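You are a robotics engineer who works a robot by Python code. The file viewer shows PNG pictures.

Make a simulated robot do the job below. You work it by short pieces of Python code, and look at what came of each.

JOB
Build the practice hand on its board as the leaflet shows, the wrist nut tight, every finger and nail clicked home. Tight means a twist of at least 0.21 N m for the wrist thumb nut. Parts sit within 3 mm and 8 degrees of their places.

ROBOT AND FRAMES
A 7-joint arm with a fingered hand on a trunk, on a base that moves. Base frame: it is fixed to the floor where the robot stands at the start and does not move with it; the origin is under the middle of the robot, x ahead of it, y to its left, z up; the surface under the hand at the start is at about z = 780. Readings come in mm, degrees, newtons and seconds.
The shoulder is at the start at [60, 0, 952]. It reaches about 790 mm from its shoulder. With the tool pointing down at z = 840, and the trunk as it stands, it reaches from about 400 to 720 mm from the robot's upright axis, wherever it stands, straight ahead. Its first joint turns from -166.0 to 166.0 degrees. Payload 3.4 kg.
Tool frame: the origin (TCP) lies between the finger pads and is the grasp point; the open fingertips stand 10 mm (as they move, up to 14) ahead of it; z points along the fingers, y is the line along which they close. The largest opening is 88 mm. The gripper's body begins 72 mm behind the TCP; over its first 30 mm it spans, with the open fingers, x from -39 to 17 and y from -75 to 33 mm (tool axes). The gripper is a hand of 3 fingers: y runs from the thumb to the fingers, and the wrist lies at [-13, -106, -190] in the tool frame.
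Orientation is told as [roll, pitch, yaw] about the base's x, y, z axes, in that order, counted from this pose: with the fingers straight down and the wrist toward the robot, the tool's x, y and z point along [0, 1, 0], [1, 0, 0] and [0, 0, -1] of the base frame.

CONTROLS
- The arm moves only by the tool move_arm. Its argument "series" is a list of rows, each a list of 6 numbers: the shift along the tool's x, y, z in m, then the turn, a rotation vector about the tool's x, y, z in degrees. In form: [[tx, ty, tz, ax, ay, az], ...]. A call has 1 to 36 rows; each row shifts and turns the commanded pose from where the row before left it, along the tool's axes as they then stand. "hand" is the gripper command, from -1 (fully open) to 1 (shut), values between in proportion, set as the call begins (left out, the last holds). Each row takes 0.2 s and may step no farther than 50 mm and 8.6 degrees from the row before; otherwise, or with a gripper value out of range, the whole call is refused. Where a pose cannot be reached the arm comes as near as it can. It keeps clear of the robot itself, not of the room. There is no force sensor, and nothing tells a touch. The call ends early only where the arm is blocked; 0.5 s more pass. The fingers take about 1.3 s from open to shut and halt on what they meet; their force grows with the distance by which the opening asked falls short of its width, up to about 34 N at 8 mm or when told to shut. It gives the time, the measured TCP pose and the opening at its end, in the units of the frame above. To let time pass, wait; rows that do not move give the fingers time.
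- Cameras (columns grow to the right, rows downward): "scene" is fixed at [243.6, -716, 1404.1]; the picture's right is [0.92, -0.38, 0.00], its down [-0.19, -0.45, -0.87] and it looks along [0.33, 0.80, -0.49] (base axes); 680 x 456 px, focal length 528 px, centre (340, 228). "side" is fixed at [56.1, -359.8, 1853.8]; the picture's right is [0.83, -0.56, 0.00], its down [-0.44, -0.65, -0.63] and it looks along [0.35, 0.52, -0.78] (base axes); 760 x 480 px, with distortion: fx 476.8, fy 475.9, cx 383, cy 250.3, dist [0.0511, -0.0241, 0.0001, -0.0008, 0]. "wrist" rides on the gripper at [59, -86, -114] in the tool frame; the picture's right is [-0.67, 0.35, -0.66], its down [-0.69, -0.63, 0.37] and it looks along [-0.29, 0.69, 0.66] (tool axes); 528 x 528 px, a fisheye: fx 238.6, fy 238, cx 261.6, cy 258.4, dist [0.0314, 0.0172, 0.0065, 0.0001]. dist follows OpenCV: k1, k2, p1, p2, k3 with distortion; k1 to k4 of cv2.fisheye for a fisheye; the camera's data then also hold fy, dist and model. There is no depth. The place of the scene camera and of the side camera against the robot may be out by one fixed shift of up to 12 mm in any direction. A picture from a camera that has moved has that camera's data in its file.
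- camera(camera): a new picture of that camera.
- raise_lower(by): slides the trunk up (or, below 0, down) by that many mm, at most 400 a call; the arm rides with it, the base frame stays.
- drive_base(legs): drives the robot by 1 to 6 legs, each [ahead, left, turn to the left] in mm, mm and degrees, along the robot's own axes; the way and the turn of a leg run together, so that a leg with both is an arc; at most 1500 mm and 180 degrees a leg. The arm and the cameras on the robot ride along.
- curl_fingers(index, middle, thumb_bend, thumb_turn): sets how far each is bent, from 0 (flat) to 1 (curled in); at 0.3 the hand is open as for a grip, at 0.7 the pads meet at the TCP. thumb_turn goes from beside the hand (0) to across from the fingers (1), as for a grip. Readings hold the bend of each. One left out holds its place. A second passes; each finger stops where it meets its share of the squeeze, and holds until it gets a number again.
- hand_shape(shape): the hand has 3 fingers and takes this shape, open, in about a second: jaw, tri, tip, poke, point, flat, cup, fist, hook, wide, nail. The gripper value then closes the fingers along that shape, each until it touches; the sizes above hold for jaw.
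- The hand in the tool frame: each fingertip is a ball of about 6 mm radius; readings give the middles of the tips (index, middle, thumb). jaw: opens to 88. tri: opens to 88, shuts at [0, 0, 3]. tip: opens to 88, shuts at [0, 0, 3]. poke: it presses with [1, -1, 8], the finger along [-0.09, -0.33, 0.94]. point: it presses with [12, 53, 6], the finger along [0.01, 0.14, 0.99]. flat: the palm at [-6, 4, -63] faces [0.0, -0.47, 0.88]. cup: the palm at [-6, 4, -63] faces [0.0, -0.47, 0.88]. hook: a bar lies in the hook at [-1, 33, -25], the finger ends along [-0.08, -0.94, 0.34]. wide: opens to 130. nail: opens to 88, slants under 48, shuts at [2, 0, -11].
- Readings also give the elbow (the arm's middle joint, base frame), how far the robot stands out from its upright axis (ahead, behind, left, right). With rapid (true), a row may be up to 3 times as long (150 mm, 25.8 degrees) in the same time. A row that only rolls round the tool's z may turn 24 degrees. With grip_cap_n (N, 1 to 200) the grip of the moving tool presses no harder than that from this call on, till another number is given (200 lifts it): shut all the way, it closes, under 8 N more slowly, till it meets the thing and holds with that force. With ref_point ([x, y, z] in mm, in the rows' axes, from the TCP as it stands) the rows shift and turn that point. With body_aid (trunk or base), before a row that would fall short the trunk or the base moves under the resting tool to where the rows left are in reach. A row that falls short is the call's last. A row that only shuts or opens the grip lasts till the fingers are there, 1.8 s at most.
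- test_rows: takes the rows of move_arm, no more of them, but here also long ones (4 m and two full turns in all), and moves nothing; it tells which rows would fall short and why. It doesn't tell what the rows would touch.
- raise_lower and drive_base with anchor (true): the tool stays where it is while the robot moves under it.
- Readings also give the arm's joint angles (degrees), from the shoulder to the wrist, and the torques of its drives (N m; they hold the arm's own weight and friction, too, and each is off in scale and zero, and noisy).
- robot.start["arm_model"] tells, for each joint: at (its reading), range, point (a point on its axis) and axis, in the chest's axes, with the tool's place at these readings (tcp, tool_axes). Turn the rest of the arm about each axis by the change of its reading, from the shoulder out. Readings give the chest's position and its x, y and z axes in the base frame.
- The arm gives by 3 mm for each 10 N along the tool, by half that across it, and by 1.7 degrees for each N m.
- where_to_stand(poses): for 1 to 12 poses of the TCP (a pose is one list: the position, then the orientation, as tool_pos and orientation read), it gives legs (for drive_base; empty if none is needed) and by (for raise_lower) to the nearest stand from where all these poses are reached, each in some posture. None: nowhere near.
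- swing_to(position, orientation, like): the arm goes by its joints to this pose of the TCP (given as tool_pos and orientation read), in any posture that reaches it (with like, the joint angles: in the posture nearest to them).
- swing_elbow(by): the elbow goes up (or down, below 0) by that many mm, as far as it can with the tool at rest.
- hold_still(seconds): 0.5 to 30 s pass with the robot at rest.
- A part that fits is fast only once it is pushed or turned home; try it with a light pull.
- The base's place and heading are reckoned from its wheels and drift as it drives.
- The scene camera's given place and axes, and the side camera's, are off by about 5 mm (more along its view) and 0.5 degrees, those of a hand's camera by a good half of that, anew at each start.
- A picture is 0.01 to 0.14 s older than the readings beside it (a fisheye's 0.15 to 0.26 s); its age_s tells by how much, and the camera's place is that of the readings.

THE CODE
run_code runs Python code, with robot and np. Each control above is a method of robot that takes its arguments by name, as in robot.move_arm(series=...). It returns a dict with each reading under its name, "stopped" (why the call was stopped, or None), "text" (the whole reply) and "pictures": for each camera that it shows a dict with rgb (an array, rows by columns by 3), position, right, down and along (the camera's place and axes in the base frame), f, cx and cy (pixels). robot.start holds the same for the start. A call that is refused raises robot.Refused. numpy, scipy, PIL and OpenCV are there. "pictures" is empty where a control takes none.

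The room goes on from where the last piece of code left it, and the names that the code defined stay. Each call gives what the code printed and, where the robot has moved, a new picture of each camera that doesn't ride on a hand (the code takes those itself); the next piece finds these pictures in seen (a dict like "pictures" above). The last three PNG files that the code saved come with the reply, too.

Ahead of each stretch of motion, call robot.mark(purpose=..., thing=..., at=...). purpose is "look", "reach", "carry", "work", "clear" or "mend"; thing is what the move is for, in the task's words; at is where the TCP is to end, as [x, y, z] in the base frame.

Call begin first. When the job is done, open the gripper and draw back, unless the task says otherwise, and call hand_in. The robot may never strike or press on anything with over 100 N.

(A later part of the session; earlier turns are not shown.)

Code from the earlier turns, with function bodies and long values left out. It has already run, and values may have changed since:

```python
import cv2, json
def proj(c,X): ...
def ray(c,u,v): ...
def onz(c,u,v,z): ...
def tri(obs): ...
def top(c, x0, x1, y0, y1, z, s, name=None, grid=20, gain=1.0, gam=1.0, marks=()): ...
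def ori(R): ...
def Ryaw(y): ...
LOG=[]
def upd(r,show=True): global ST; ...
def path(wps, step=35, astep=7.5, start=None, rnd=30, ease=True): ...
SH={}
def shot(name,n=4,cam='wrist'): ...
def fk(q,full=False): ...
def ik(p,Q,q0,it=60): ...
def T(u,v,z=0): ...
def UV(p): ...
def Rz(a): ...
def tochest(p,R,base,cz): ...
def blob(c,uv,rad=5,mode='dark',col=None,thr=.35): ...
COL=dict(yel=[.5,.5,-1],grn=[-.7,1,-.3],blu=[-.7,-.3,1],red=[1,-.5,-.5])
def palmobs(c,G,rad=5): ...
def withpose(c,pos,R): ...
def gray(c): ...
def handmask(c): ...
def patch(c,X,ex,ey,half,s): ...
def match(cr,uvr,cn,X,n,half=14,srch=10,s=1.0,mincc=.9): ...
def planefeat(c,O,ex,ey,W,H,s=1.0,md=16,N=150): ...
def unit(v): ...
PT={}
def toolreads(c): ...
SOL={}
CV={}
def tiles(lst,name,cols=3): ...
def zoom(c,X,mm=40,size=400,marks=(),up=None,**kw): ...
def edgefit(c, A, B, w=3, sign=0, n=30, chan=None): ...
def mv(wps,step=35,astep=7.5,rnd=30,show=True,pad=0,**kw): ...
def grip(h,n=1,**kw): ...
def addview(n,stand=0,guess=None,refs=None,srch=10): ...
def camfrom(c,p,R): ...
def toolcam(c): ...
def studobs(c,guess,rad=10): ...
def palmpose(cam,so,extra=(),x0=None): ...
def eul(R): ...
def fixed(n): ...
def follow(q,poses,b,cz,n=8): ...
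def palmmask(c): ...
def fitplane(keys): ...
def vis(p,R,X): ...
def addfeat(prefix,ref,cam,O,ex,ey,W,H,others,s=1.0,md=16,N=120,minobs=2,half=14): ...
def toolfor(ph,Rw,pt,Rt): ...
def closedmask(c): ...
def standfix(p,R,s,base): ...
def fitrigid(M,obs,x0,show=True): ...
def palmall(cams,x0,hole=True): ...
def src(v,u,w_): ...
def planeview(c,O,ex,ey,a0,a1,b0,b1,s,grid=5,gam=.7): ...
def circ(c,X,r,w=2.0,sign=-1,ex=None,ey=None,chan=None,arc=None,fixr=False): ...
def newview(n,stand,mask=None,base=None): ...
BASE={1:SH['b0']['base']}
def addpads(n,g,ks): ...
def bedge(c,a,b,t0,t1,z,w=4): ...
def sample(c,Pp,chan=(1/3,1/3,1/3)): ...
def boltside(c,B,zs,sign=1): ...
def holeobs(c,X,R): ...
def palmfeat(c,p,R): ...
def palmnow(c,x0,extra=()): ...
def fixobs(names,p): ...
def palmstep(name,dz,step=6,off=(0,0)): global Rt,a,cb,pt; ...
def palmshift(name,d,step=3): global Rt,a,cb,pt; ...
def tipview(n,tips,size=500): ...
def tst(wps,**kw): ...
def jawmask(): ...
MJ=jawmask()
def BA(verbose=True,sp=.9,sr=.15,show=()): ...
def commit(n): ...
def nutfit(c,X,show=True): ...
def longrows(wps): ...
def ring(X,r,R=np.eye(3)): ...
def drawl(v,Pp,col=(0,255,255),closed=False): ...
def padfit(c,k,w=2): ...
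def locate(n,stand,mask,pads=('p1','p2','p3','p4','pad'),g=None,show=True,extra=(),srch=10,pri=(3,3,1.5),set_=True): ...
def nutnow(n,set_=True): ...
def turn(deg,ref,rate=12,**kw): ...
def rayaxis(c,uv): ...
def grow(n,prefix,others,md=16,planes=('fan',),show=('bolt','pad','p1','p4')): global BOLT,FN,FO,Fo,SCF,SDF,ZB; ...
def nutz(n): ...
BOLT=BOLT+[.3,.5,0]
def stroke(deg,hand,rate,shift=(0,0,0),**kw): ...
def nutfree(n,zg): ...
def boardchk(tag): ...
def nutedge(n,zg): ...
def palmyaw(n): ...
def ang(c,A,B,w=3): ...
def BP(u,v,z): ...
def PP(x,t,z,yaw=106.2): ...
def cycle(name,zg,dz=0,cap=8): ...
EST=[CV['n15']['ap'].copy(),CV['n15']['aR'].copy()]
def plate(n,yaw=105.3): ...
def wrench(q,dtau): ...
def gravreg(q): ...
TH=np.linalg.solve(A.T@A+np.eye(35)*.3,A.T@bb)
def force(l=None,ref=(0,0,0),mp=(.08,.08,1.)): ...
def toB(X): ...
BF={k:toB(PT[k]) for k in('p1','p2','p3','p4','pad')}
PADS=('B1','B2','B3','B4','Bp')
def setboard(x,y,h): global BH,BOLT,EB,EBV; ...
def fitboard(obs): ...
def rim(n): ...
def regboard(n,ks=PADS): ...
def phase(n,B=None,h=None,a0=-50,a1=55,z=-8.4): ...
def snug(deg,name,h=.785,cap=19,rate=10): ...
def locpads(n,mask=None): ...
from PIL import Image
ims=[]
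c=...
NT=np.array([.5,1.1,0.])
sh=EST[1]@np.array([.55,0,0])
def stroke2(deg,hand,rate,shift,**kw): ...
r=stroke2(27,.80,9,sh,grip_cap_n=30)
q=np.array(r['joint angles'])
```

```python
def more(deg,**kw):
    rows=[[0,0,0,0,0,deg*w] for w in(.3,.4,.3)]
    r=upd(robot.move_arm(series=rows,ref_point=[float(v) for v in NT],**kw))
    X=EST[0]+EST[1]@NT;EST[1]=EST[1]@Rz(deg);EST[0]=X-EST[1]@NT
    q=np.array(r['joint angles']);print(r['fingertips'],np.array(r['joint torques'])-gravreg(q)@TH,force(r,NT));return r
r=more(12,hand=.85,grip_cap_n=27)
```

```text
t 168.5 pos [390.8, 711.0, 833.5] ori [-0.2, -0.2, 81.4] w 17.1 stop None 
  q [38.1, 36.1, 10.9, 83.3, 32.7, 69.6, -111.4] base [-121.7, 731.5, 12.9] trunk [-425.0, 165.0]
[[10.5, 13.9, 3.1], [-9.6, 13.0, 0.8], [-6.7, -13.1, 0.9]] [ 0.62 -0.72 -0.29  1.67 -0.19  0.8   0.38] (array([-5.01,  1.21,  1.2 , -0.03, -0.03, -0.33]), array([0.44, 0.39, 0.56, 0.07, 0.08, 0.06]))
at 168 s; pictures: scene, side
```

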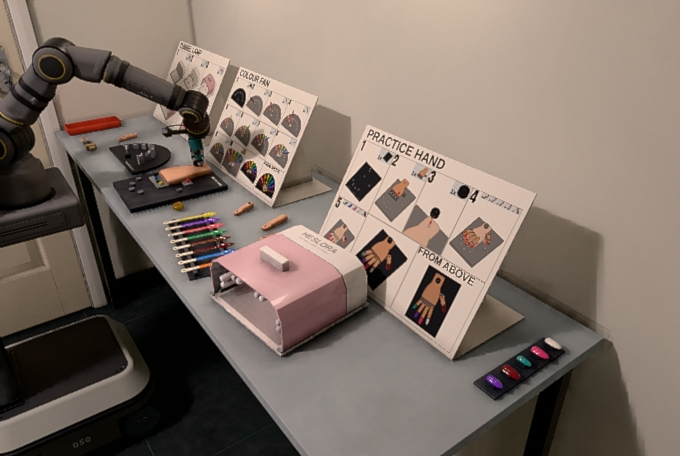

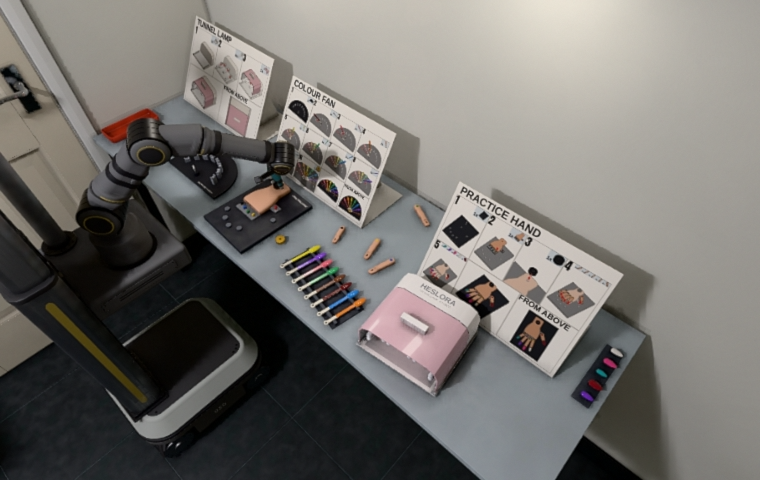

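```python
print(list(SH.keys())); print(list(CV.keys())); print([k for k in PT]); print({k:np.round(v,1) for k,v in BF.items()}); print(COL)
print(BASE, {k:np.round(v,2) for k,v in SOL.items() if not(isinstance(k,tuple) and k[0] in('v',))} if len(SOL)<20 else list(SOL)[:30])
```

```text
['w0', 'sc0', 'sd0', 'w1', 'w2', 'sc1', 'sd1', 'w3', 'w4', 'w5', 'sc5', 'w5b', 'b0', 'sc6', 'sd6', 'b1', 'sc7', 'sd7', 'b2', 'sc8', 'sd8', 'b3', 'b4', 'sc9', 'sd9', 'b5', 'sc10', 'sd10', 'b6', 'sc11', 'sd11', 'b7', 'b8', 'b9', 'sc12', 'sd12', 'b10', 'sc13', 'sd13', 'n0', 'n1', 'n2', 'sc14', 'sd14', 'n3', 'sc15', 'sd15', 'n4', 'sc16', 'n5', 'sc17', 'n6', 'n7', 'n8', 'sc18', 'n9', 'sc19', 'sc_a', 'sd_a', 'n10', 'n11', 'q0', 'q1', 'q2', 'n12', 'n13', 'sc20', 'n14s', 'n14', 'n15s', 'n15', 'q3', 'q4', 'q5', 'q6', 'sc_b', 'sd_b', 'q7', 'n16', 'n17', 'n18', 'n19', 'n20', 'sc_c', 'sd_c', 'n21', 'sc21', 'sd21', 'n22', 'n23', 'n24', 'n25', 'sd25', 'n26', 'n27', 'n28', 'sc_d', 'sd_d', 'scA', 'sdA', 'wA', 'n29']
['w0', 'w1', 'w2', 'sc0', 'sd0', 'w3', 'w4', 'w5', 'b0', 'b1', 'b2', 'b3', 'b4', 'b5', 'b6', 'b7', 'b8', 'b9', 'b10', 'n0', 'n1', 'n2', 'n3', 'n4', 'n5', 'n6', 'n7', 'n8', 'n9', 'n10', 'n11', 'q0', 'q1', 'q2', 'n12', 'n13', 'n14', 'n15', 'q3', 'q4', 'q5', 'q6', 'q7', 'n16', 'n17', 'n18', 'n19', 'n20', 'n21', 'n22', 'n23', 'n24', 'n25', 'n26', 'n27', 'n28', 'n29']
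['L0', 'L1', 'L2', 'L3', 'L4', 'L5', 'L6', 'L7', 'L8', 'L9', 'L10', 'L11', 'L12', 'L13', 'L14', 'L15', 'L16', 'L17', 'L18', 'L20', 'L21', 'L22', 'L23', 'L24', 'L26', 'L27', 'L28', 'L29', 'L30', 'L31', 'L32', 'L33', 'L34', 'L35', 'L36', 'L37', 'L38', 'L39', 'L40', 'L41', 'L42', 'L45', 'L46', 'L47', 'L48', 'L51', 'L52', 'L53', 'L54', 'L55', 'L56', 'L57', 'L58', 'L60', 'L61', 'L62', 'L63', 'L64', 'L65', 'L66', 'L67', 'L68', 'L69', 'L70', 'L72', 'L73', 'L74', 'L75', 'L76', 'L77', 'hole', 'yel', 'grn', 'blu', 'blk', 'red', 'F0', 'F1', 'F2', 'F3', 'F4', 'F5', 'F6', 'F7', 'F8', 'F9', 'F10', 'F11', 'F13', 'F14', 'F15', 'F16', 'F17', 'F18', 'F19', 'F20', 'F21', 'F22', 'F23', 'F24', 'F25', 'F26', 'F27', 'F28', 'F29', 'F30', 'F31', 'F32', 'F33', 'F34', 'F35', 'F36', 'F37', 'F38', 'F39', 'F40', 'F41', 'F42', 'F43', 'F44', 'F45', 'F46', 'F48', 'F49', 'F51', 'F52', 'F53', 'F54', 'F55', 'F56', 'F57', 'F58', 'F59', 'F60', 'F61', 'F62', 'F63', 'F64', 'F66', 'F67', 'F69', 'F70', 'F71', 'F72', 'F73', 'F74', 'F75', 'nut', 'ynut', 'pad', 'p1', 'p2', 'p3', 'p4', 'Fb0', 'Fb1', 'Fb2', 'Fb3', 'Fb4', 'Fb5', 'Fb7', 'Fb9', 'Fb10', 'Fb12', 'Fb13', 'Fb14', 'Fb16', 'Fb17', 'Fb18', 'Fb19', 'Fb20', 'Fb22', 'Fb24', 'Fb26', 'Fb27', 'Fb28', 'Fb29', 'Fb30', 'Fb31', 'Fc3', 'Fc12', 'Ft0', 'Ft1', 'Ft2', 'Ft3', 'Ft4', 'Ft5', 'Ft6', 'Ft7', 'Ft9', 'Ft10', 'Ft11', 'Ft12', 'Ft13', 'Ft14', 'Ft15', 'Ft16', 'Ft17', 'Ft18', 'Ft19', 'Ft20', 'Ft21', 'Ft22', 'Ft23', 'Ft24', 'Ft25', 'Ft26', 'Ft27', 'Ft28', 'Ft29', 'Ft30', 'Ft31', 'Ft32', 'Ft33', 'Ft34', 'Ft35', 'Ft38', 'Ft40', 'Ft41', 'Ft43', 'Fd0', 'Fd1', 'Fd2', 'Fd4', 'Fd7', 'Fd8', 'hole2', 'yel2', 'grn2', 'blu2', 'bolt', 'Fe0', 'Fe2', 'Fe3', 'Fe4', 'Fe5', 'Fe7', 'Fe9', 'Fe10', 'Fe11', 'Fu0', 'Fu1', 'Fu2', 'Fu3', 'Fu4', 'Fu5', 'Fu6', 'Fu7', 'Fu8', 'Fu9', 'Fu10', 'Fu11',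 'Fu12', 'Fu13', 'Fu14', 'Fu15', 'Fu16', 'Fu17', 'Fu19', 'Fu20', 'Fu22', 'Fu23', 'Fu24', 'Fu25', 'Fu26', 'Fu27', 'Fu28', 'Fu29', 'Fu30', 'Fu31', 'Fu32', 'Fu33', 'Fu35', 'Fu38', 'Fu39', 'Fu40', 'Fu41', 'Fu42', 'Fv0', 'Fv1', 'Fv2', 'Fv3', 'Fv4', 'Fv6', 'Fv7', 'Fv10', 'Fv12', 'Fv13', 'Fv16', 'Fv18', 'Fv20', 'Fv22', 'Fv24', 'Fv26', 'Fv28', 'Fv29', 'Fv31', 'Fv32', 'Fv33', 'tdot', 'Fg0', 'Fg1', 'Fg2', 'Fg3', 'Fg4', 'Fg5', 'Fg6', 'Fg8', 'Fg10', 'Fg11', 'Fg12', 'Fg15', 'Fg16', 'Fg17', 'Fg18', 'Fg19', 'Fg21', 'Fg22', 'Fg23', 'Fg24', 'Fg25', 'Fg26', 'Fg29', 'Fg30', 'Fg32', 'Fh0', 'Fh1', 'Fh2', 'Fh3', 'Fh4', 'Fh5', 'Fh6', 'Fh7', 'Fh8', 'Fh9', 'Fh10', 'Fh11', 'Fh12', 'Fh13', 'Fh14', 'Fh15', 'Fh16', 'Fh17', 'Fh18', 'Fh20', 'Fh22', 'Fh24', 'Fh25', 'Fh26', 'Fh27', 'Fh29', 'Fh30', 'Fh31', 'Fh32', 'Fh34', 'Fh35', 'Fh36', 'Fh37', 'Fh39', 'Fh40', 'Fh41', 'Fh42', 'Fh43', 'Fh44', 'Fh46', 'Fh47', 'Fh48', 'Fh49', 'Fh50', 'Fh52', 'Fh53', 'Fh54', 'Fh55', 'B1', 'B2', 'B3', 'B4', 'Bp']
{'p1': array([-155. ,   48.4,  805.1]), 'p2': array([-179.6,   21.6,  804.7]), 'p3': array([-189.6,  -10.6,  804.4]), 'p4': array([-174.6,  -42.3,  804.3]), 'pad': array([-85.2, -85.2, 804.5]), 'yel': array([-116.8,  -32.6,  811.2]), 'grn': array([-121. ,  -11.2,  811.4]), 'blu': array([-117.9,    9.8,  812.5]), 'red': array([-52. , -55.5, 811. ])}
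{'yel': [0.5, 0.5, -1], 'grn': [-0.7, 1, -0.3], 'blu': [-0.7, -0.3, 1], 'red': [1, -0.5, -0.5]}
{1: array([-121.8,  731.7,   12.9])} ['ex', 'w0', 'w1', 'w2', 'sc0', 'sd0', 'w3', 'w4', 'w5', ('s', 1), 'b0', 'b1', 'b2', 'b3', 'b4', 'b5', 'n0', 'b10', 'b6', 'n3', 'n7']
at 168 s; pictures: none, as the robot has not moved
```

```python
sc=fixed('scA');sd=fixed('sdA')
Lp=np.array([PT[k] for k in PT if k[0]=='L']);c0=Lp.mean(0);n_=np.linalg.svd(Lp-c0)[2][2]
def onplane(c,u,v,p0=c0,n=n_):
    o,d=ray(c,u,v);return o+d*((p0-o)@n)/(d@n)
P4=onplane(sc,952/2,485/2);P5=onplane(sc,675/2,470/2);P6=onplane(sc,760/2,520/2);P7=onplane(sc,865/2,600/2)
ims=[]
for X in(P4,P5,P6,P7):
    best=sorted([(np.linalg.norm(CV[n]['position']-X),n) for n in('w0','w1','w2','w3','w4','w5') if 20<proj(CV[n],X).min() and proj(CV[n],X).max()<508])
    print(best); ims.append(zoom(CV[best[0][1]],X,120,600,gam=.8,sharp=.8)['im'])
tiles(ims,'/tmp/a.png',2)
Image.fromarray(CV['w2']['rgb']).resize((1056,1056),Image.BICUBIC).save('/tmp/b.png')
Image.fromarray(CV['w4']['rgb']).resize((1056,1056),Image.BICUBIC).save('/tmp/c.png')
```

```text
[(np.float64(310.7149018831179), 'w5'), (np.float64(311.5633695149314), 'w2'), (np.float64(312.6782659377791), 'w3'), (np.float64(312.8258526526062), 'w4'), (np.float64(332.2471056659351), 'w1'), (np.float64(477.64051763401204), 'w0')]
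[(np.float64(391.02277345162355), 'w1'), (np.float64(485.73450604415035), 'w0')]
[(np.float64(286.3328178010856), 'w4'), (np.float64(286.5348081128111), 'w3'), (np.float64(296.56211697369866), 'w2'), (np.float64(298.60050314001506), 'w5'), (np.float64(329.185065692409), 'w1'), (np.float64(462.5966021563612), 'w0')]
[(np.float64(255.7170374206049), 'w3'), (np.float64(255.76358618105377), 'w4'), (np.float64(269.5360497317918), 'w2'), (np.float64(270.490611201702), 'w5'), (np.float64(317.9718334357413), 'w1'), (np.float64(483.1041789774787), 'w0')]
at 168 s; pictures: a.png, b.png, c.png
```

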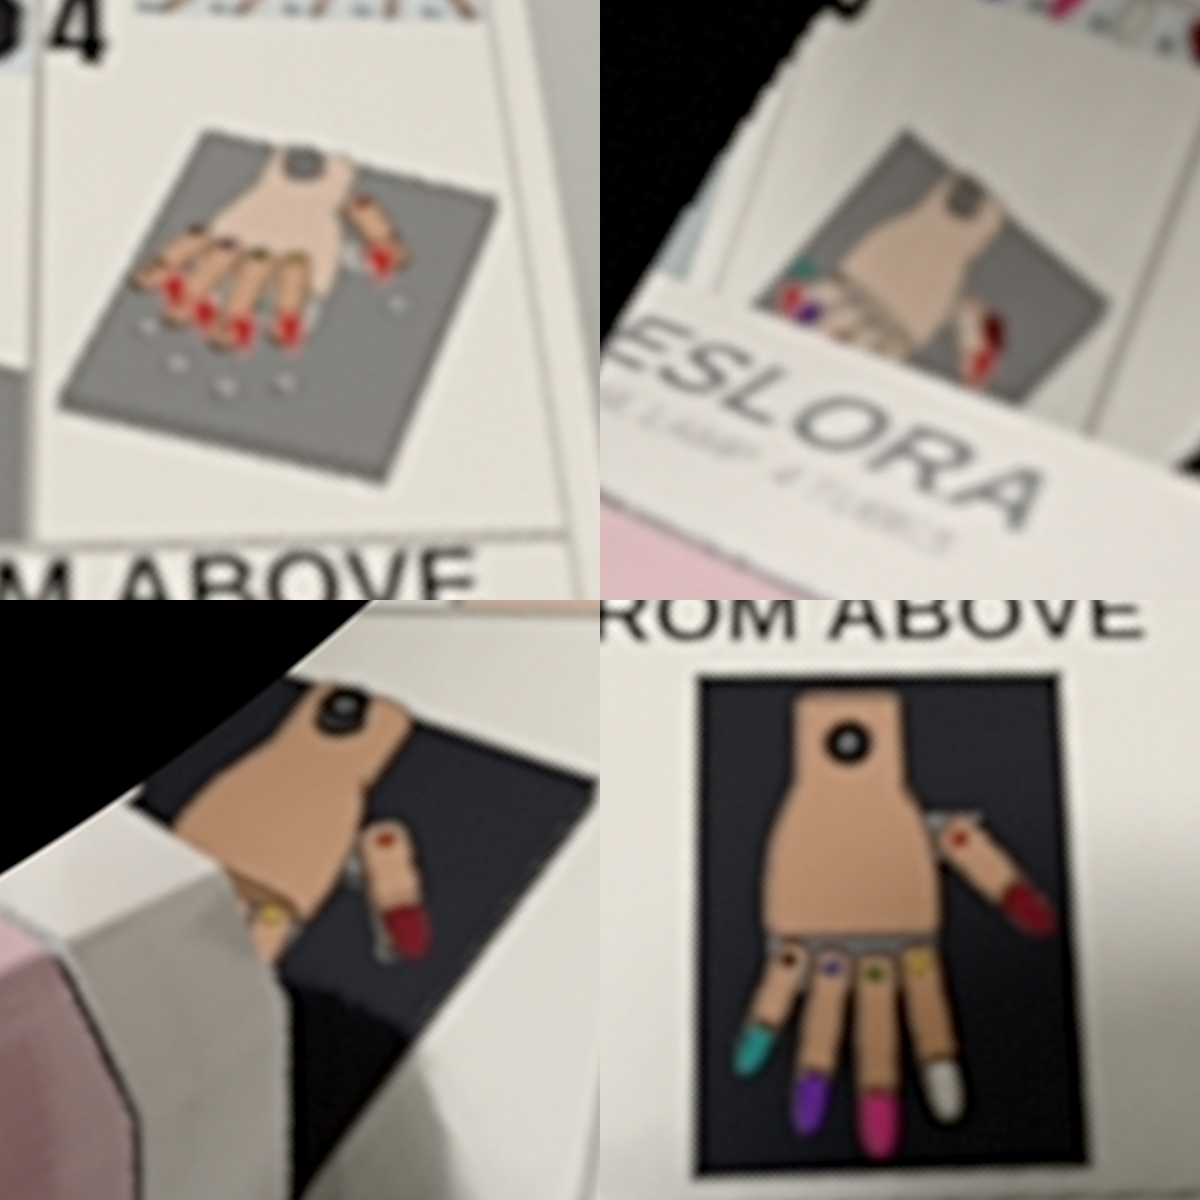

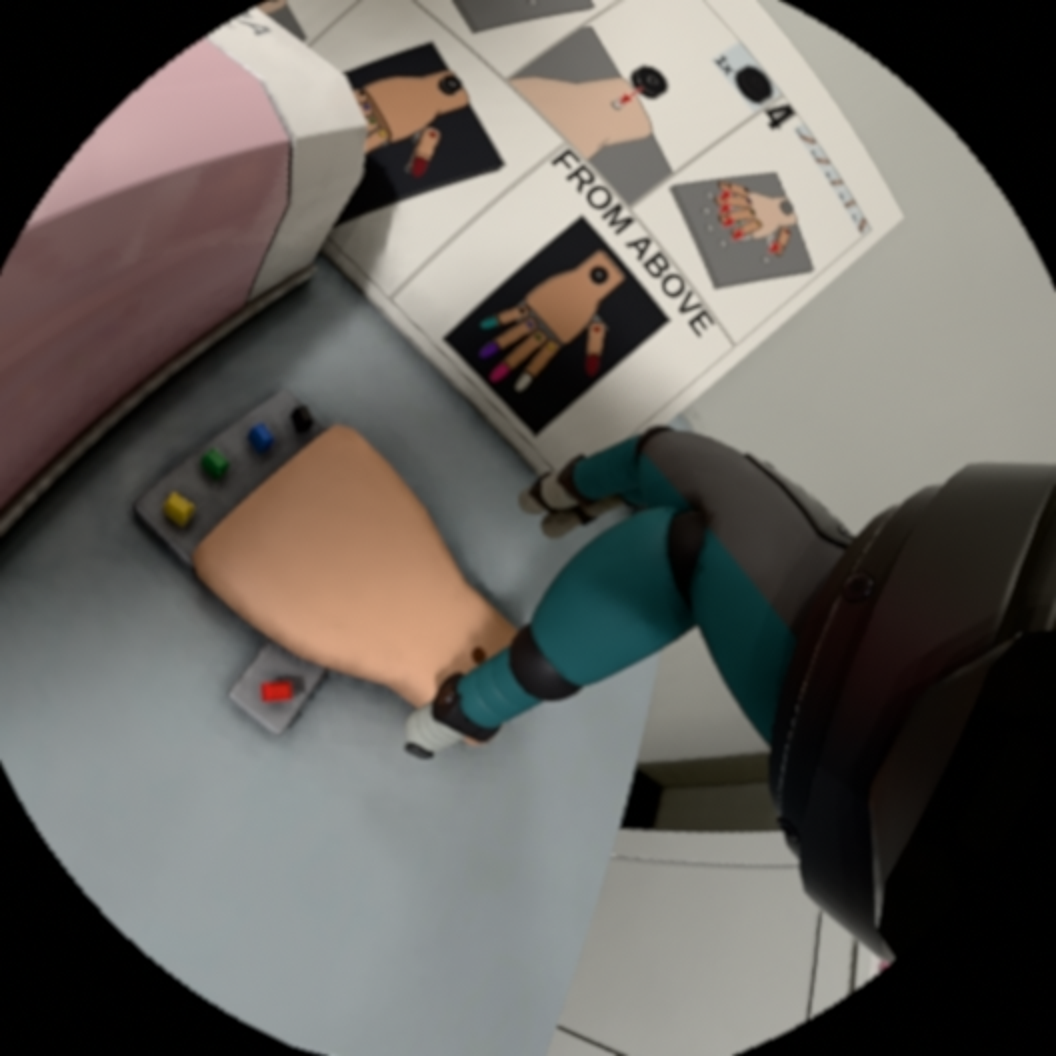

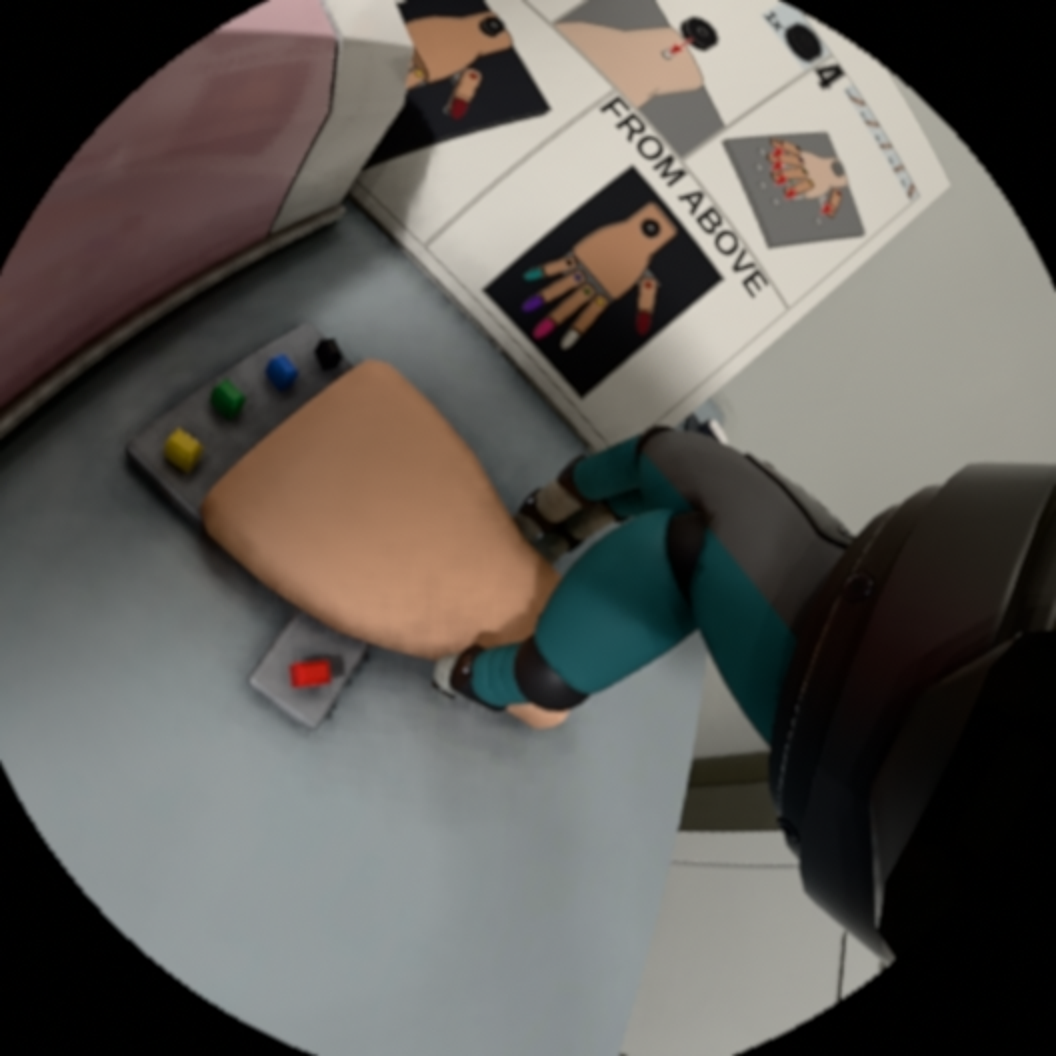

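```python
print(PT['tdot'])
X=np.array([219,1148,790.])
ims=[top(c,150,290,1080,1220,792,3,grid=20,gam=.7) for c in(sc,CV['sd0'],CV['n29'],CV['b2'],CV['n7'],CV['b5'])]
tiles(ims,'/tmp/a.png',3)
top(CV['sd0'],50,500,800,1350,783,2,'/tmp/b.png',grid=50,gam=.7)
wp=[(EST[0]+[0,0,30],EST[1]),(np.array([330,860,905.]),30),(np.array([225,1120,880.]),-50),(np.array([214,1145,850.]),-59)]
tst(wp,step=42,astep=8)
```

```text
[ 240.1  1161.46  795.73]
19 every row is in reach
fingertips at the last pose, as now bent (base frame): [[218.0, 1133.0, 846.0], [201.0, 1122.0, 848.0], [190.0, 1147.0, 848.0]]
at 168 s; pictures: scene, side, a.png, b.png
```

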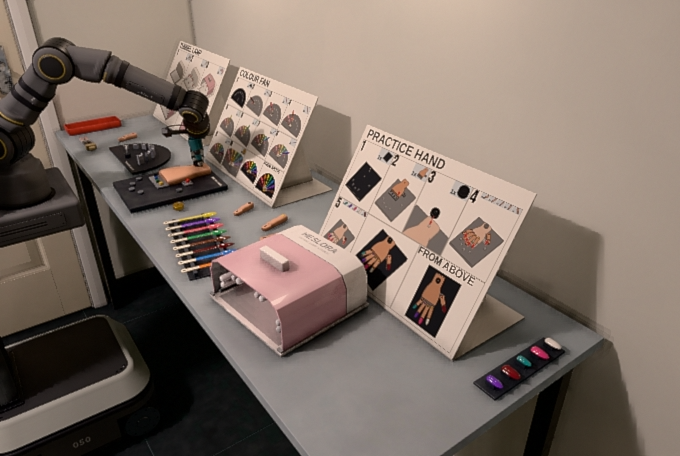

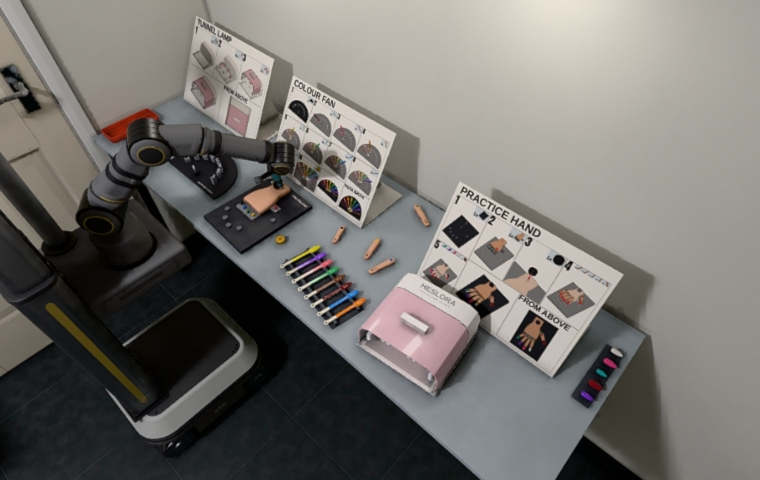

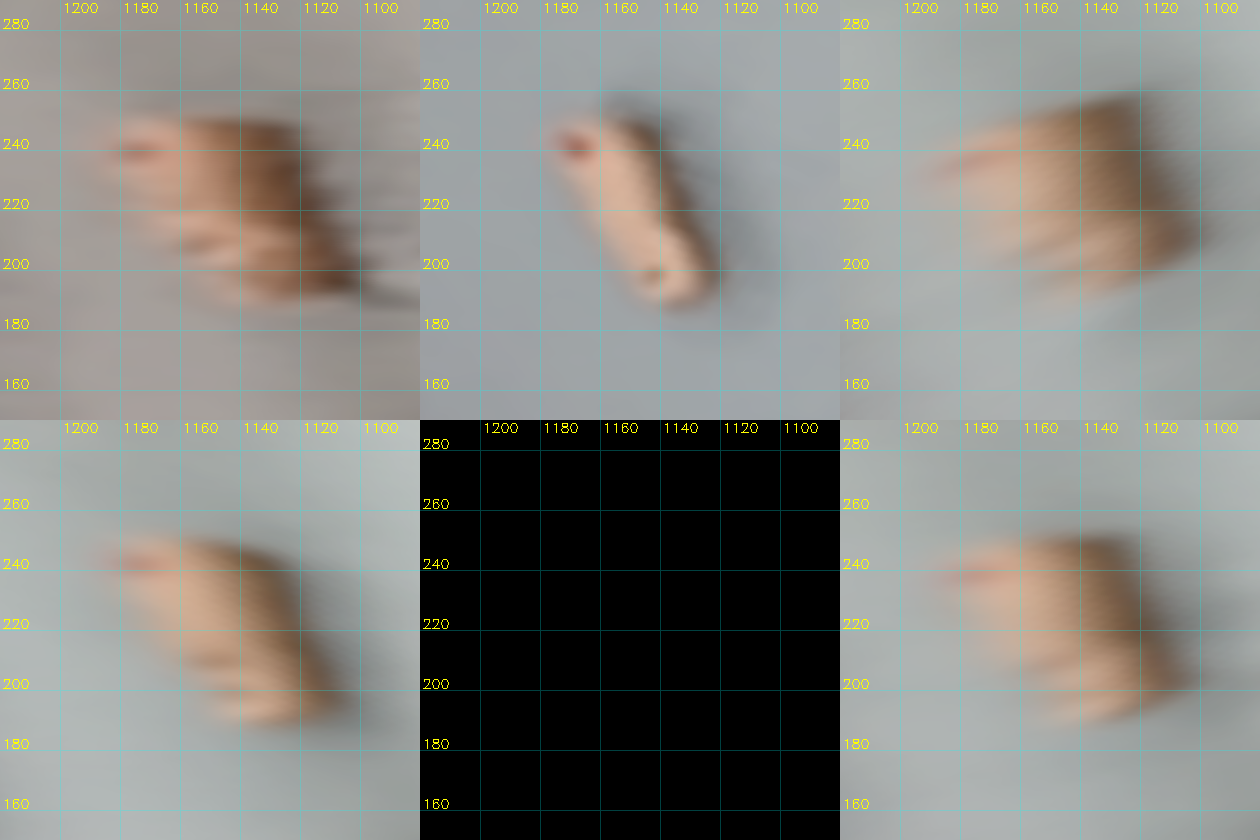

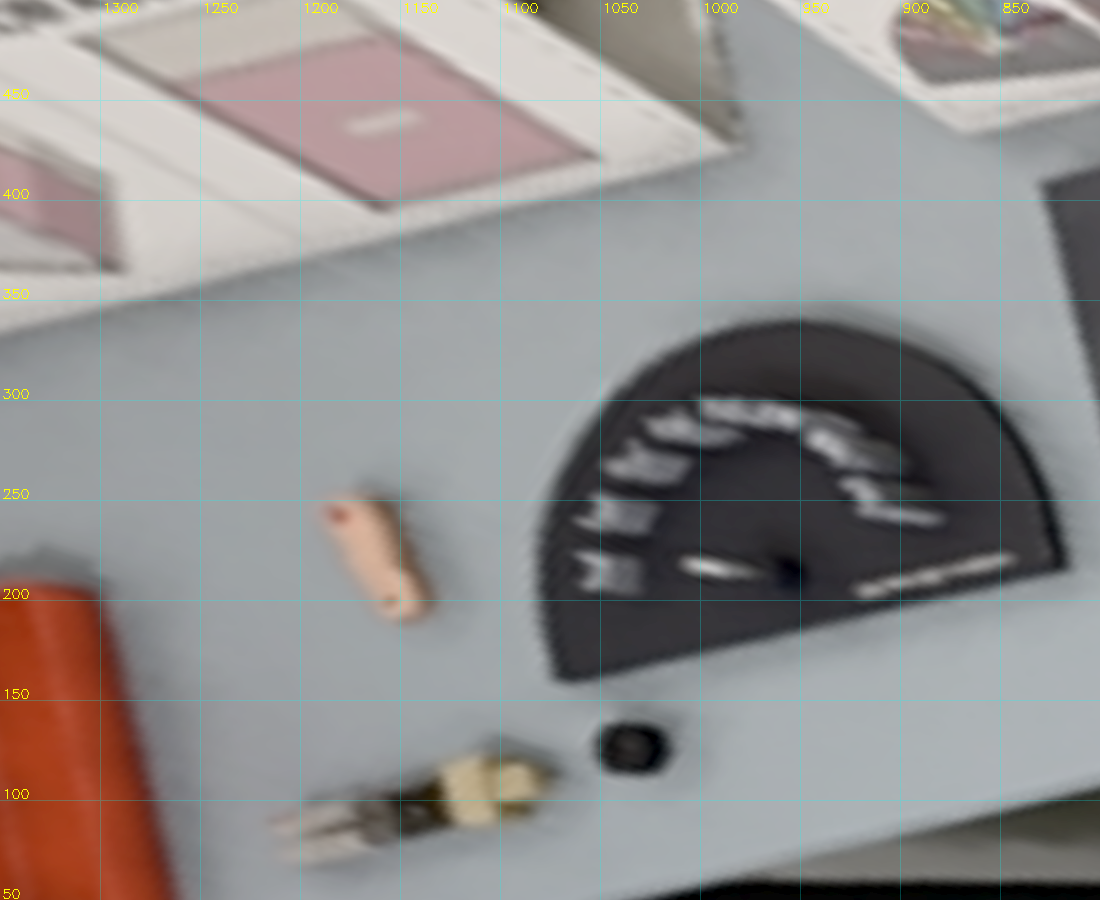

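```python
EST[1]=Ryaw(ori(EST[1])[2]+.8)
def mvp(wps,pre=0,step=35,astep=7.5,rnd=30,show=True,pad=0,**kw):
    rows=[[0.]*6]*pre+path(wps,step,astep,rnd=rnd,start=tuple(EST))+[[0.]*6]*pad
    assert len(rows)<=36,len(rows)
    r=upd(robot.move_arm(series=rows,**kw),show)
    a,b=wps[-1]; EST[0]=np.array(a,float);EST[1]=b if isinstance(b,np.ndarray) else Ryaw(b)
    if r['stopped']: print('STOPPED',r['text'])
    return r
robot.mark(purpose='clear',thing='wrist thumb nut',at=[390,711,865])
mvp([(EST[0]+[0,0,28],EST[1])],pre=3,step=20,hand=.36,grip_cap_n=8)
shot('n30',6);c=locate('n30',1,MJ,pads=PADS,set_=False)
Image.fromarray(c['rgb']).resize((1056,1056),Image.BICUBIC).save('/tmp/a.png')
```

```text
t 171.2 pos [387.7, 711.6, 862.1] ori [-0.2, -0.1, 81.3] w 42.1 stop None 
  q [38.0, 33.5, 10.9, 81.9, 32.4, 72.8, -108.8] base [-121.7, 731.5, 12.9] trunk [-425.0, 165.0]
n30 n 76 ['B1', 'B2', 'Bp'] med 0.10 d [ 0.97  0.06 -1.15  0.02  0.01  0.03] sd [0.08 0.07 0.1 ] 
  at [392.78 714.53 860.91] [-0.16 -0.09 81.18] vs est [ 0.58  0.85 -0.78]
at 171 s; pictures: scene, side, a.png
```

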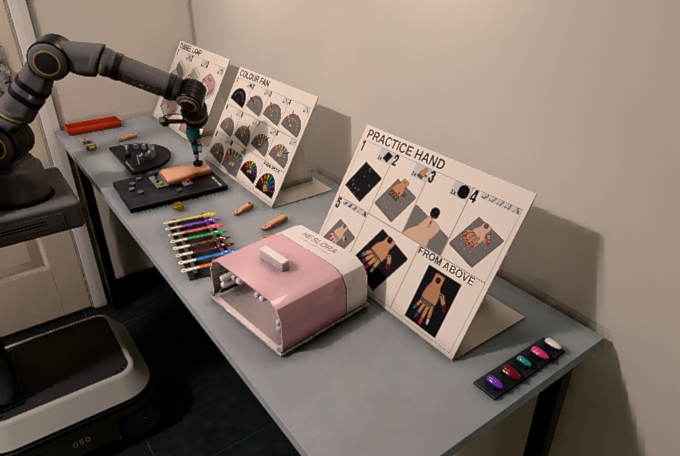

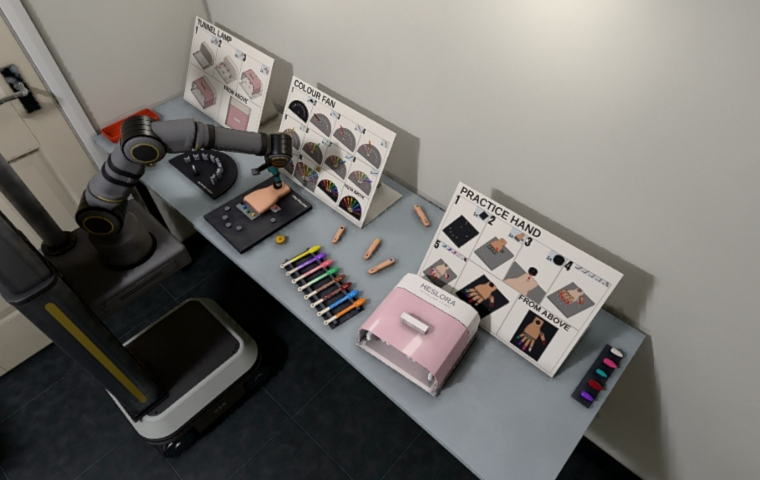

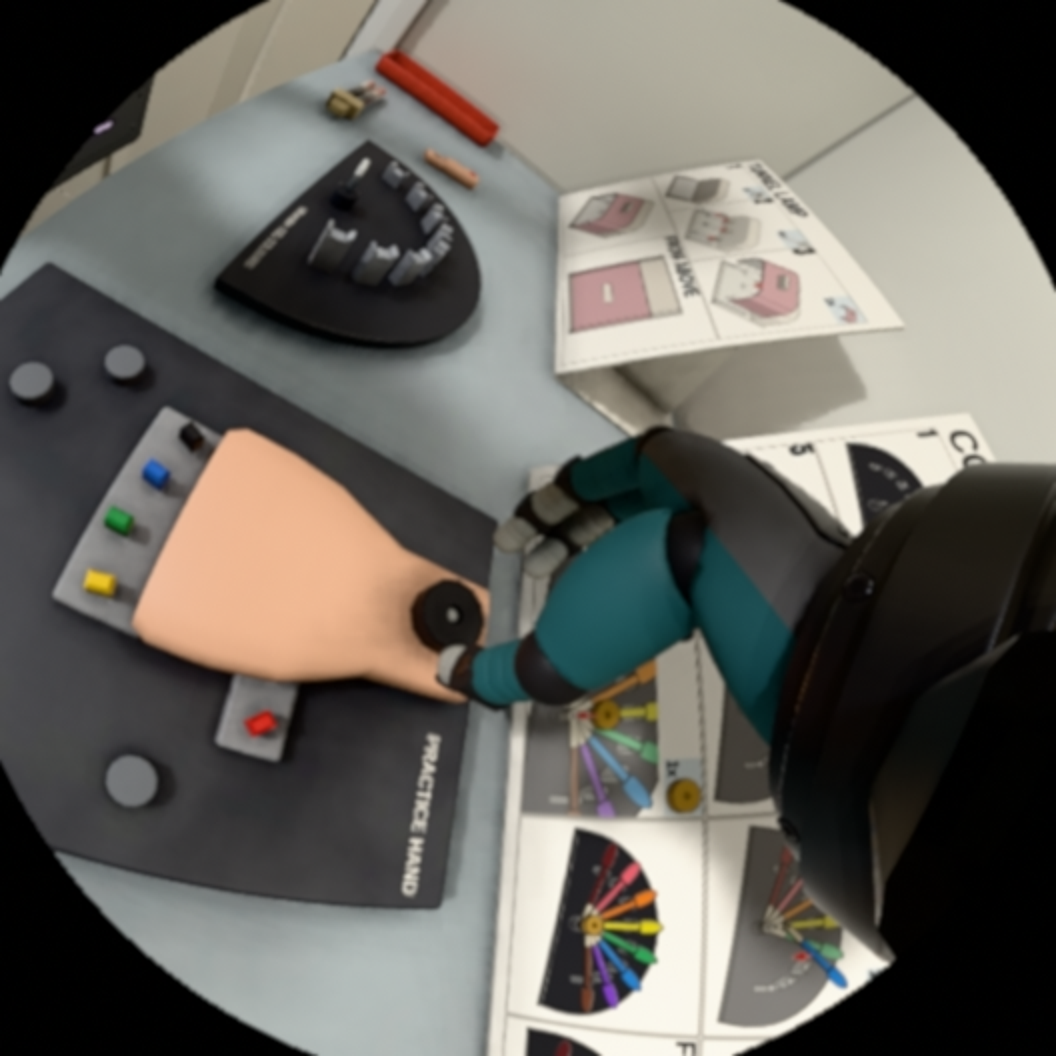

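```python
EST[0]=c['ap'].copy();EST[1]=Ryaw(81.3)
def dirv(a): return np.array([np.cos(np.radians(a)),np.sin(np.radians(a)),0])
G=np.array([241,1161.5,793])+22*dirv(207)
H=G+20*dirv(207)+[0,0,48]
wp=[(np.array([335,860,900.]),30),(np.array([215,1095,885.]),-52),(H,-63)]
tst(wp,step=42,astep=8)
robot.mark(purpose='reach',thing='thumb (red dot)',at=[float(v) for v in H])
mv(wp,step=42,astep=8)
shot('t0',8);c=locate('t0',1,MJ,pads=PADS,set_=False)
Image.fromarray(c['rgb']).resize((1056,1056),Image.BICUBIC).save('/tmp/a.png')
top(c,170,270,1100,1200,796,9,'/tmp/b.png',grid=10,gam=.9)
```

```text
20 every row is in reach
fingertips at the last pose, as now bent (base frame): [[220.0, 1120.0, 838.0], [206.0, 1112.0, 838.0], [190.0, 1166.0, 839.0]]
t 175.8 pos [202.4, 1142.1, 840.3] ori [0.1, -0.5, -63.3] w 42.1 stop None 
  q [-34.6, 56.6, 40.4, 56.8, -55.4, 107.4, 144.1] base [-121.8, 731.5, 12.9] trunk [-425.0, 165.0]
t0 n 48 [] med 0.28 d [-0.44  0.83 -0.19 -0.15  0.15  0.08] sd [0.39 0.2  0.41] 
  at [ 205.98 1146.59  840.63] [ -0.05  -0.53 -63.3 ] vs est [ 2.4   4.15 -0.37]
at 176 s; pictures: scene, side, a.png, b.png
```

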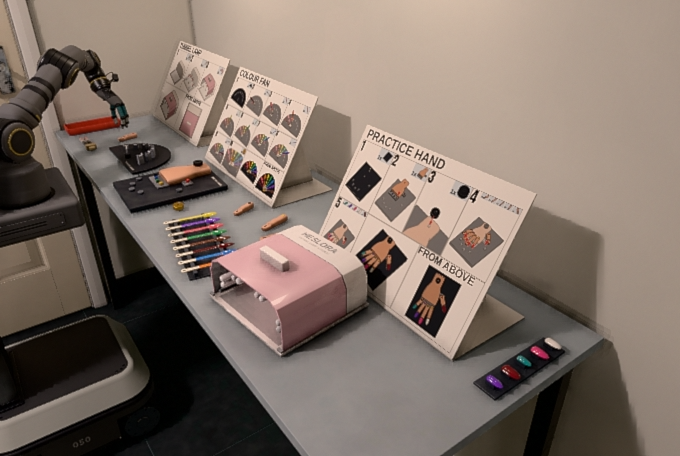

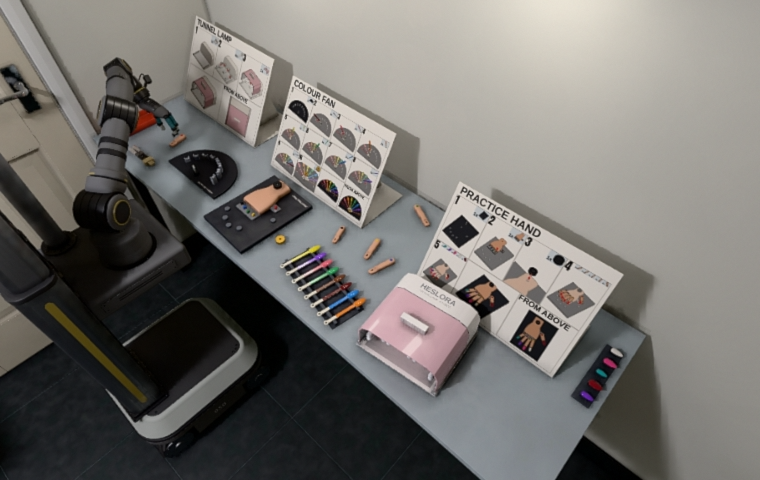

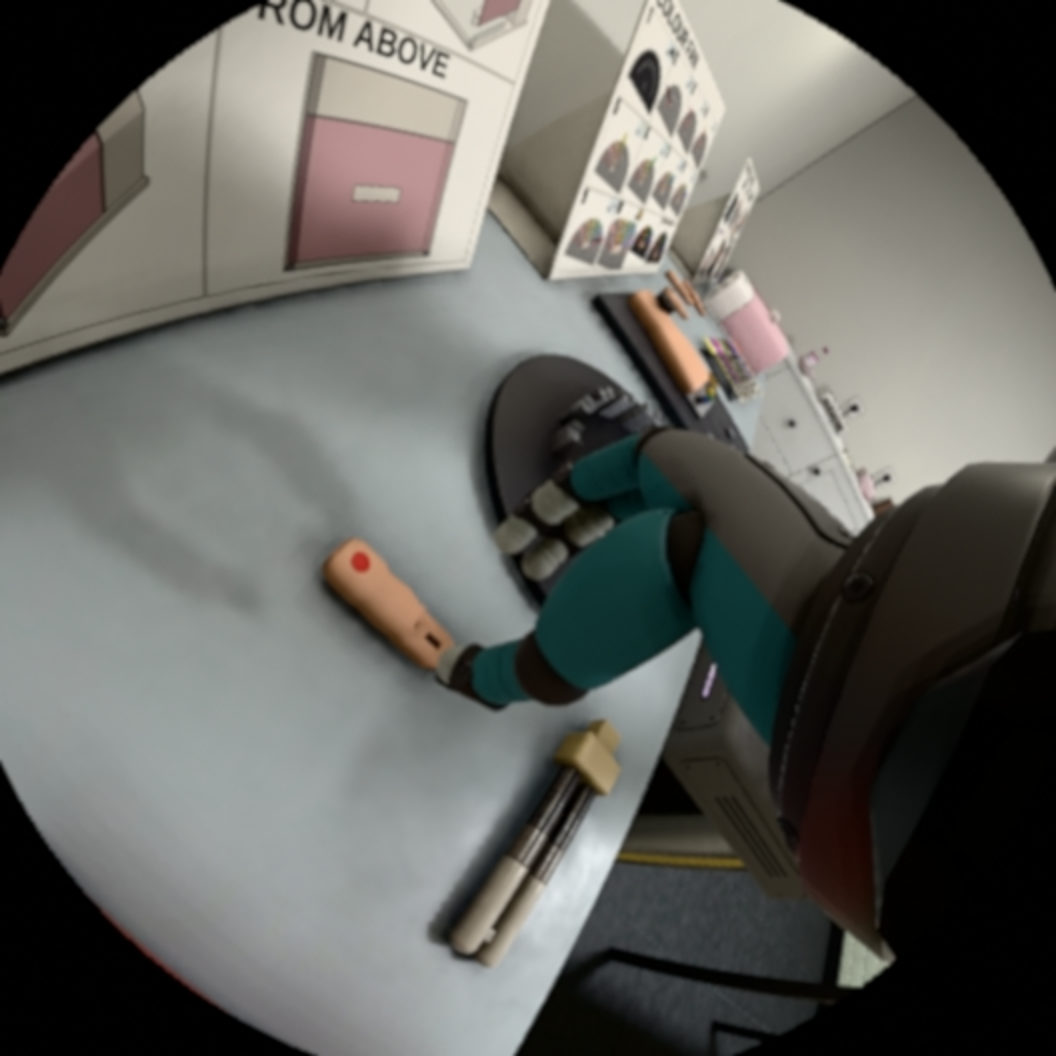

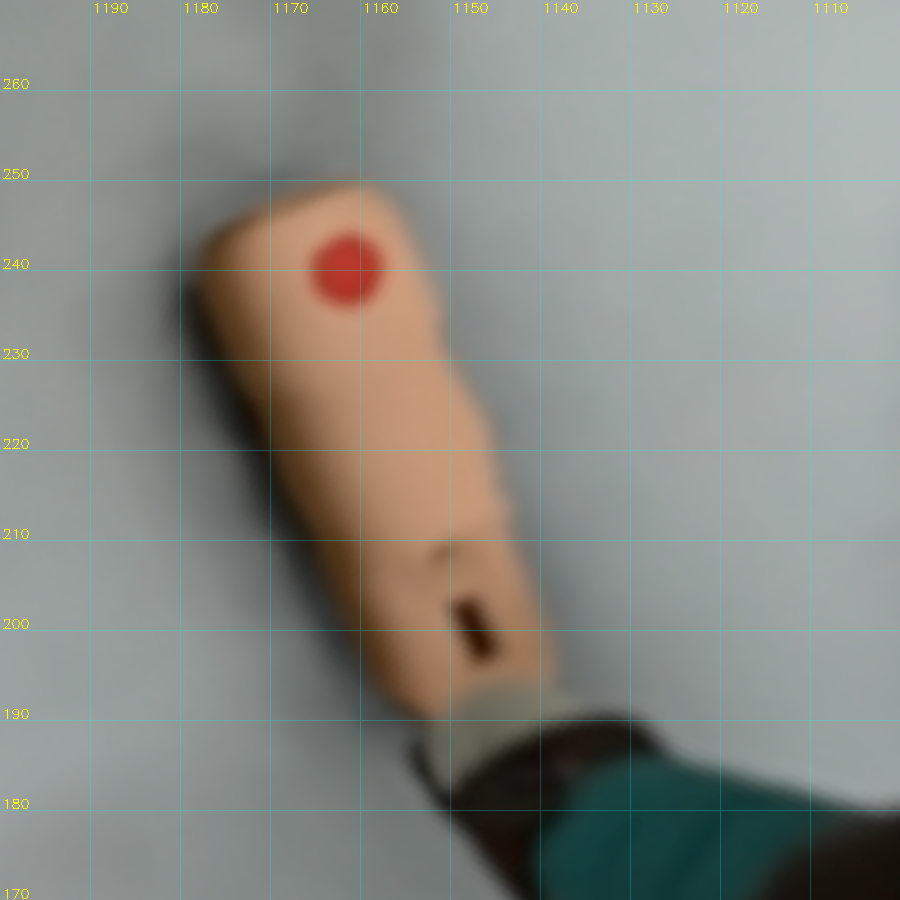

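```python
shot('sdB',8,'side');shot('scB',8,'scene');sdB=fixed('sdB');scB=fixed('scB')
ud=blob(c,(180,281),7,'col',COL['red']);us=blob(c,(216,320),6,'dark');print(ud,us)
for s_ in(CV['sd0'],sdB):
    a=blob(s_,proj(s_,[240,1161.4,796]),2,'col',COL['red']);b=blob(s_,proj(s_,[198,1141.5,792]),1,'dark')
    print(tri([(c,*ud),(s_,*a)]),tri([(c,*us),(s_,*b)]))
for z in(796,794,792,790,788):
    S=onz(c,*us,z);d=S-onz(c,*ud,796);print(z,S,np.hypot(*d[:2]),np.degrees(np.arctan2(d[1],d[0]))%360)
tiles([zoom(c,[220,1153,790],80,800,gam=.9,sharp=.7)['im'],zoom(scB,[220,1153,790],80,800,gam=.9,sharp=.7)['im']],'/tmp/a.png',2)
print(c['position'])
```

```text
(np.float64(179.99965109843833), np.float64(280.5995572559493)) (np.float64(216.22702912119837), np.float64(320.0709627429457))
(array([ 239.07, 1159.46,  792.55]), [1.28, 1.28]) (array([ 198.77, 1143.67,  790.53]), [0.5, 0.5])
(array([ 239.42, 1159.55,  792.77]), [0.9, 0.9]) (array([ 198.66, 1143.71,  790.58]), [0.61, 0.61])
796 [ 199.87 1147.15  796.  ] 42.43161547448757 199.4256153750211
794 [ 199.65 1145.86  794.  ] 43.08587119814163 200.94648424294547
792 [ 199.43 1144.57  792.  ] 43.769565108864 202.4208527108019
790 [ 199.2  1143.28  790.  ] 44.48133980135348 203.84895755447562
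788 [ 198.98 1141.99  788.  ] 45.21986929454812 205.23125078786114
[ 217.91 1251.88  958.24]
at 176 s; pictures: a.png
```

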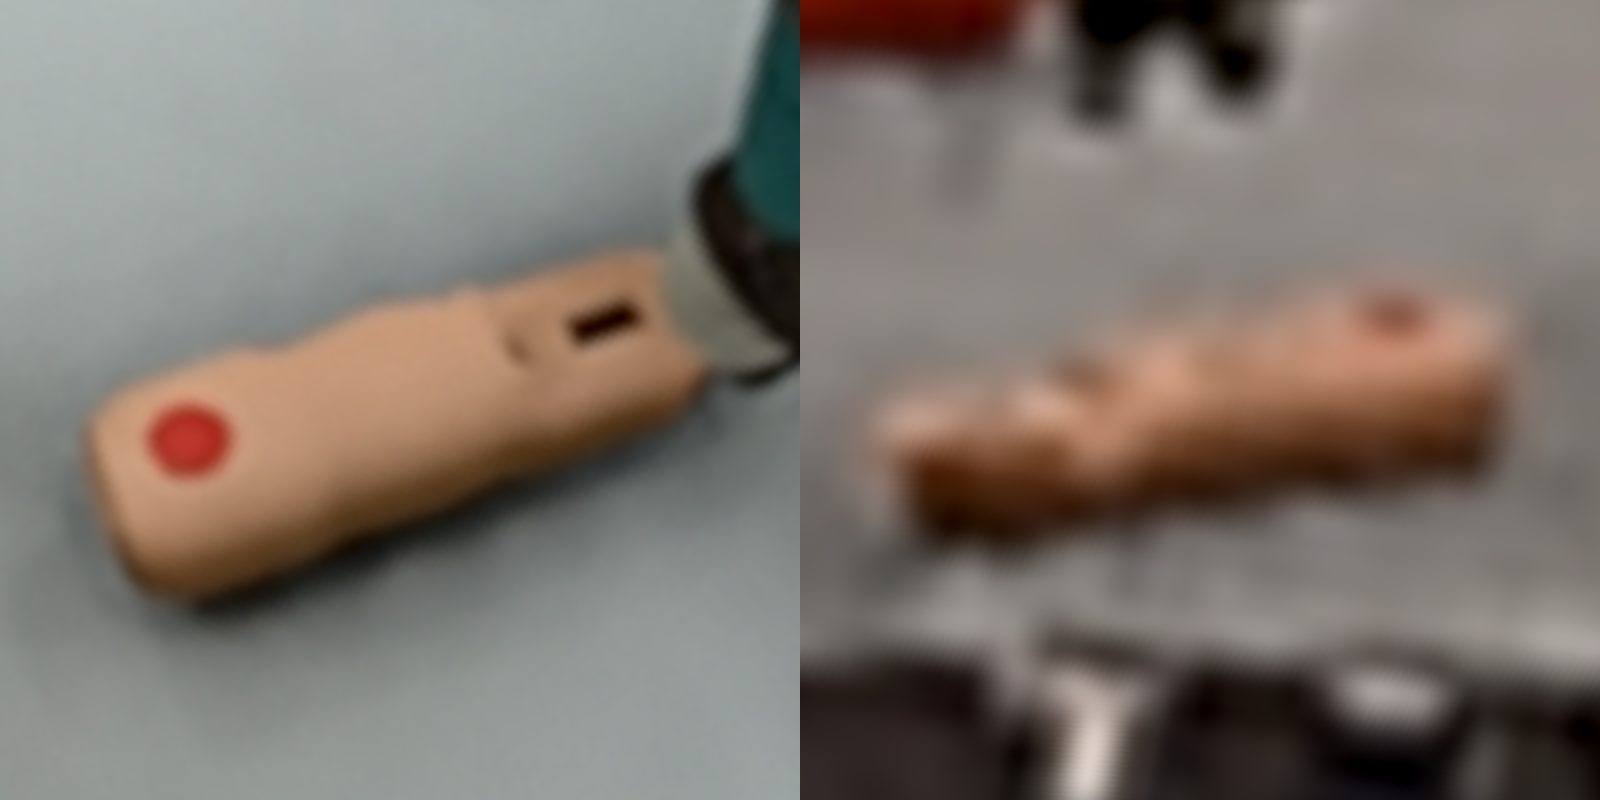

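```python
for l in LOG:
    if l['tool_pos'][2]<805: print(l['time_s'],l['tool_pos'],l['width'],l['shape'],np.round(force(l)[0][:3],1),l['fingertips'])
for n in('n30','b2','b5','b3','n2','n3'):
    s_=CV[n];q=proj(s_,[240,1161.4,796])
    if 10<q.min() and q.max()<518:
        a=blob(s_,q,2,'col',COL['red']);print(n,tri([(c,*ud),(s_,*a)]),s_['position'])
# leaflet bottom corner = table height
tiles([zoom(c,onz(c,235,134,782),60,500)['im'],zoom(CV['n30'],onz(c,235,134,782),60,500,marks=[onz(c,235,134,z) for z in(777,782,787)])['im'],zoom(CV['n2'],[220,1153,790],90,500)['im']],'/tmp/a.png',3)
```

```text
4.9 [520.5, -184.1, 797.2] 87.6 jaw [0.  0.1 0.4] [[4.7, 48.8, 2.2], [-9.2, 50.3, 2.9], [-0.2, -49.6, 1.2]]
7.3 [520.5, -183.8, 797.4] 38.7 jaw [-1.2 -0.2  1.1] [[3.5, 29.5, 3.6], [-9.4, 30.6, 2.8], [0.0, -30.3, 2.2]]
41.1 [123.0, 1025.2, 794.7] 42.7 wide [ 0.8 -0.1  0.3] [[4.7, 27.8, 3.3], [-8.8, 28.8, 3.2], [0.7, -28.5, 3.3]]
42.8 [123.2, 1025.2, 794.8] 21.0 wide [ 0.4  0.  -0.4] [[3.5, 14.8, 3.5], [-9.7, 16.7, 2.4], [1.3, -13.8, 1.6]]
n30 (array([ 240.12, 1159.55,  792.98]), [0.17, 0.17]) [321.83 636.69 979.09]
b2 (array([ 239.75, 1159.6 ,  792.86]), [0.56, 0.56]) [176.15 648.89 967.61]
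b5 (array([ 240.  , 1159.26,  792.45]), [0.37, 0.37]) [284.06 614.46 970.88]
b3 (array([ 240.11, 1159.3 ,  792.39]), [0.26, 0.26]) [177.41 648.47 930.48]
n2 (array([ 239.89, 1161.41,  796.42]), [0.09, 0.09]) [  39.39 1085.99  913.34]
code9:11: RuntimeWarning: invalid value encountered in scalar divide
  wt=np.clip(s-thr*m,0,None)*(rr<=rad); u,v=(wt*xx).sum()/wt.sum(),(wt*yy).sum()/wt.sum()
Traceback (most recent call last):
  File "code103", line 6, in <module>
    a=blob(s_,q,2,'col',COL['red']);print(n,tri([(c,*ud),(s_,*a)]),s_['position'])
  File "code9", line 5, in blob
    x0,y0=int(round(u))-rad-2,int(round(v))-rad-2; n=2*rad+5
              ~~~~~^^^
ValueError: cannot convert float NaN to integer
at 176 s; pictures: none, as the robot has not moved
```

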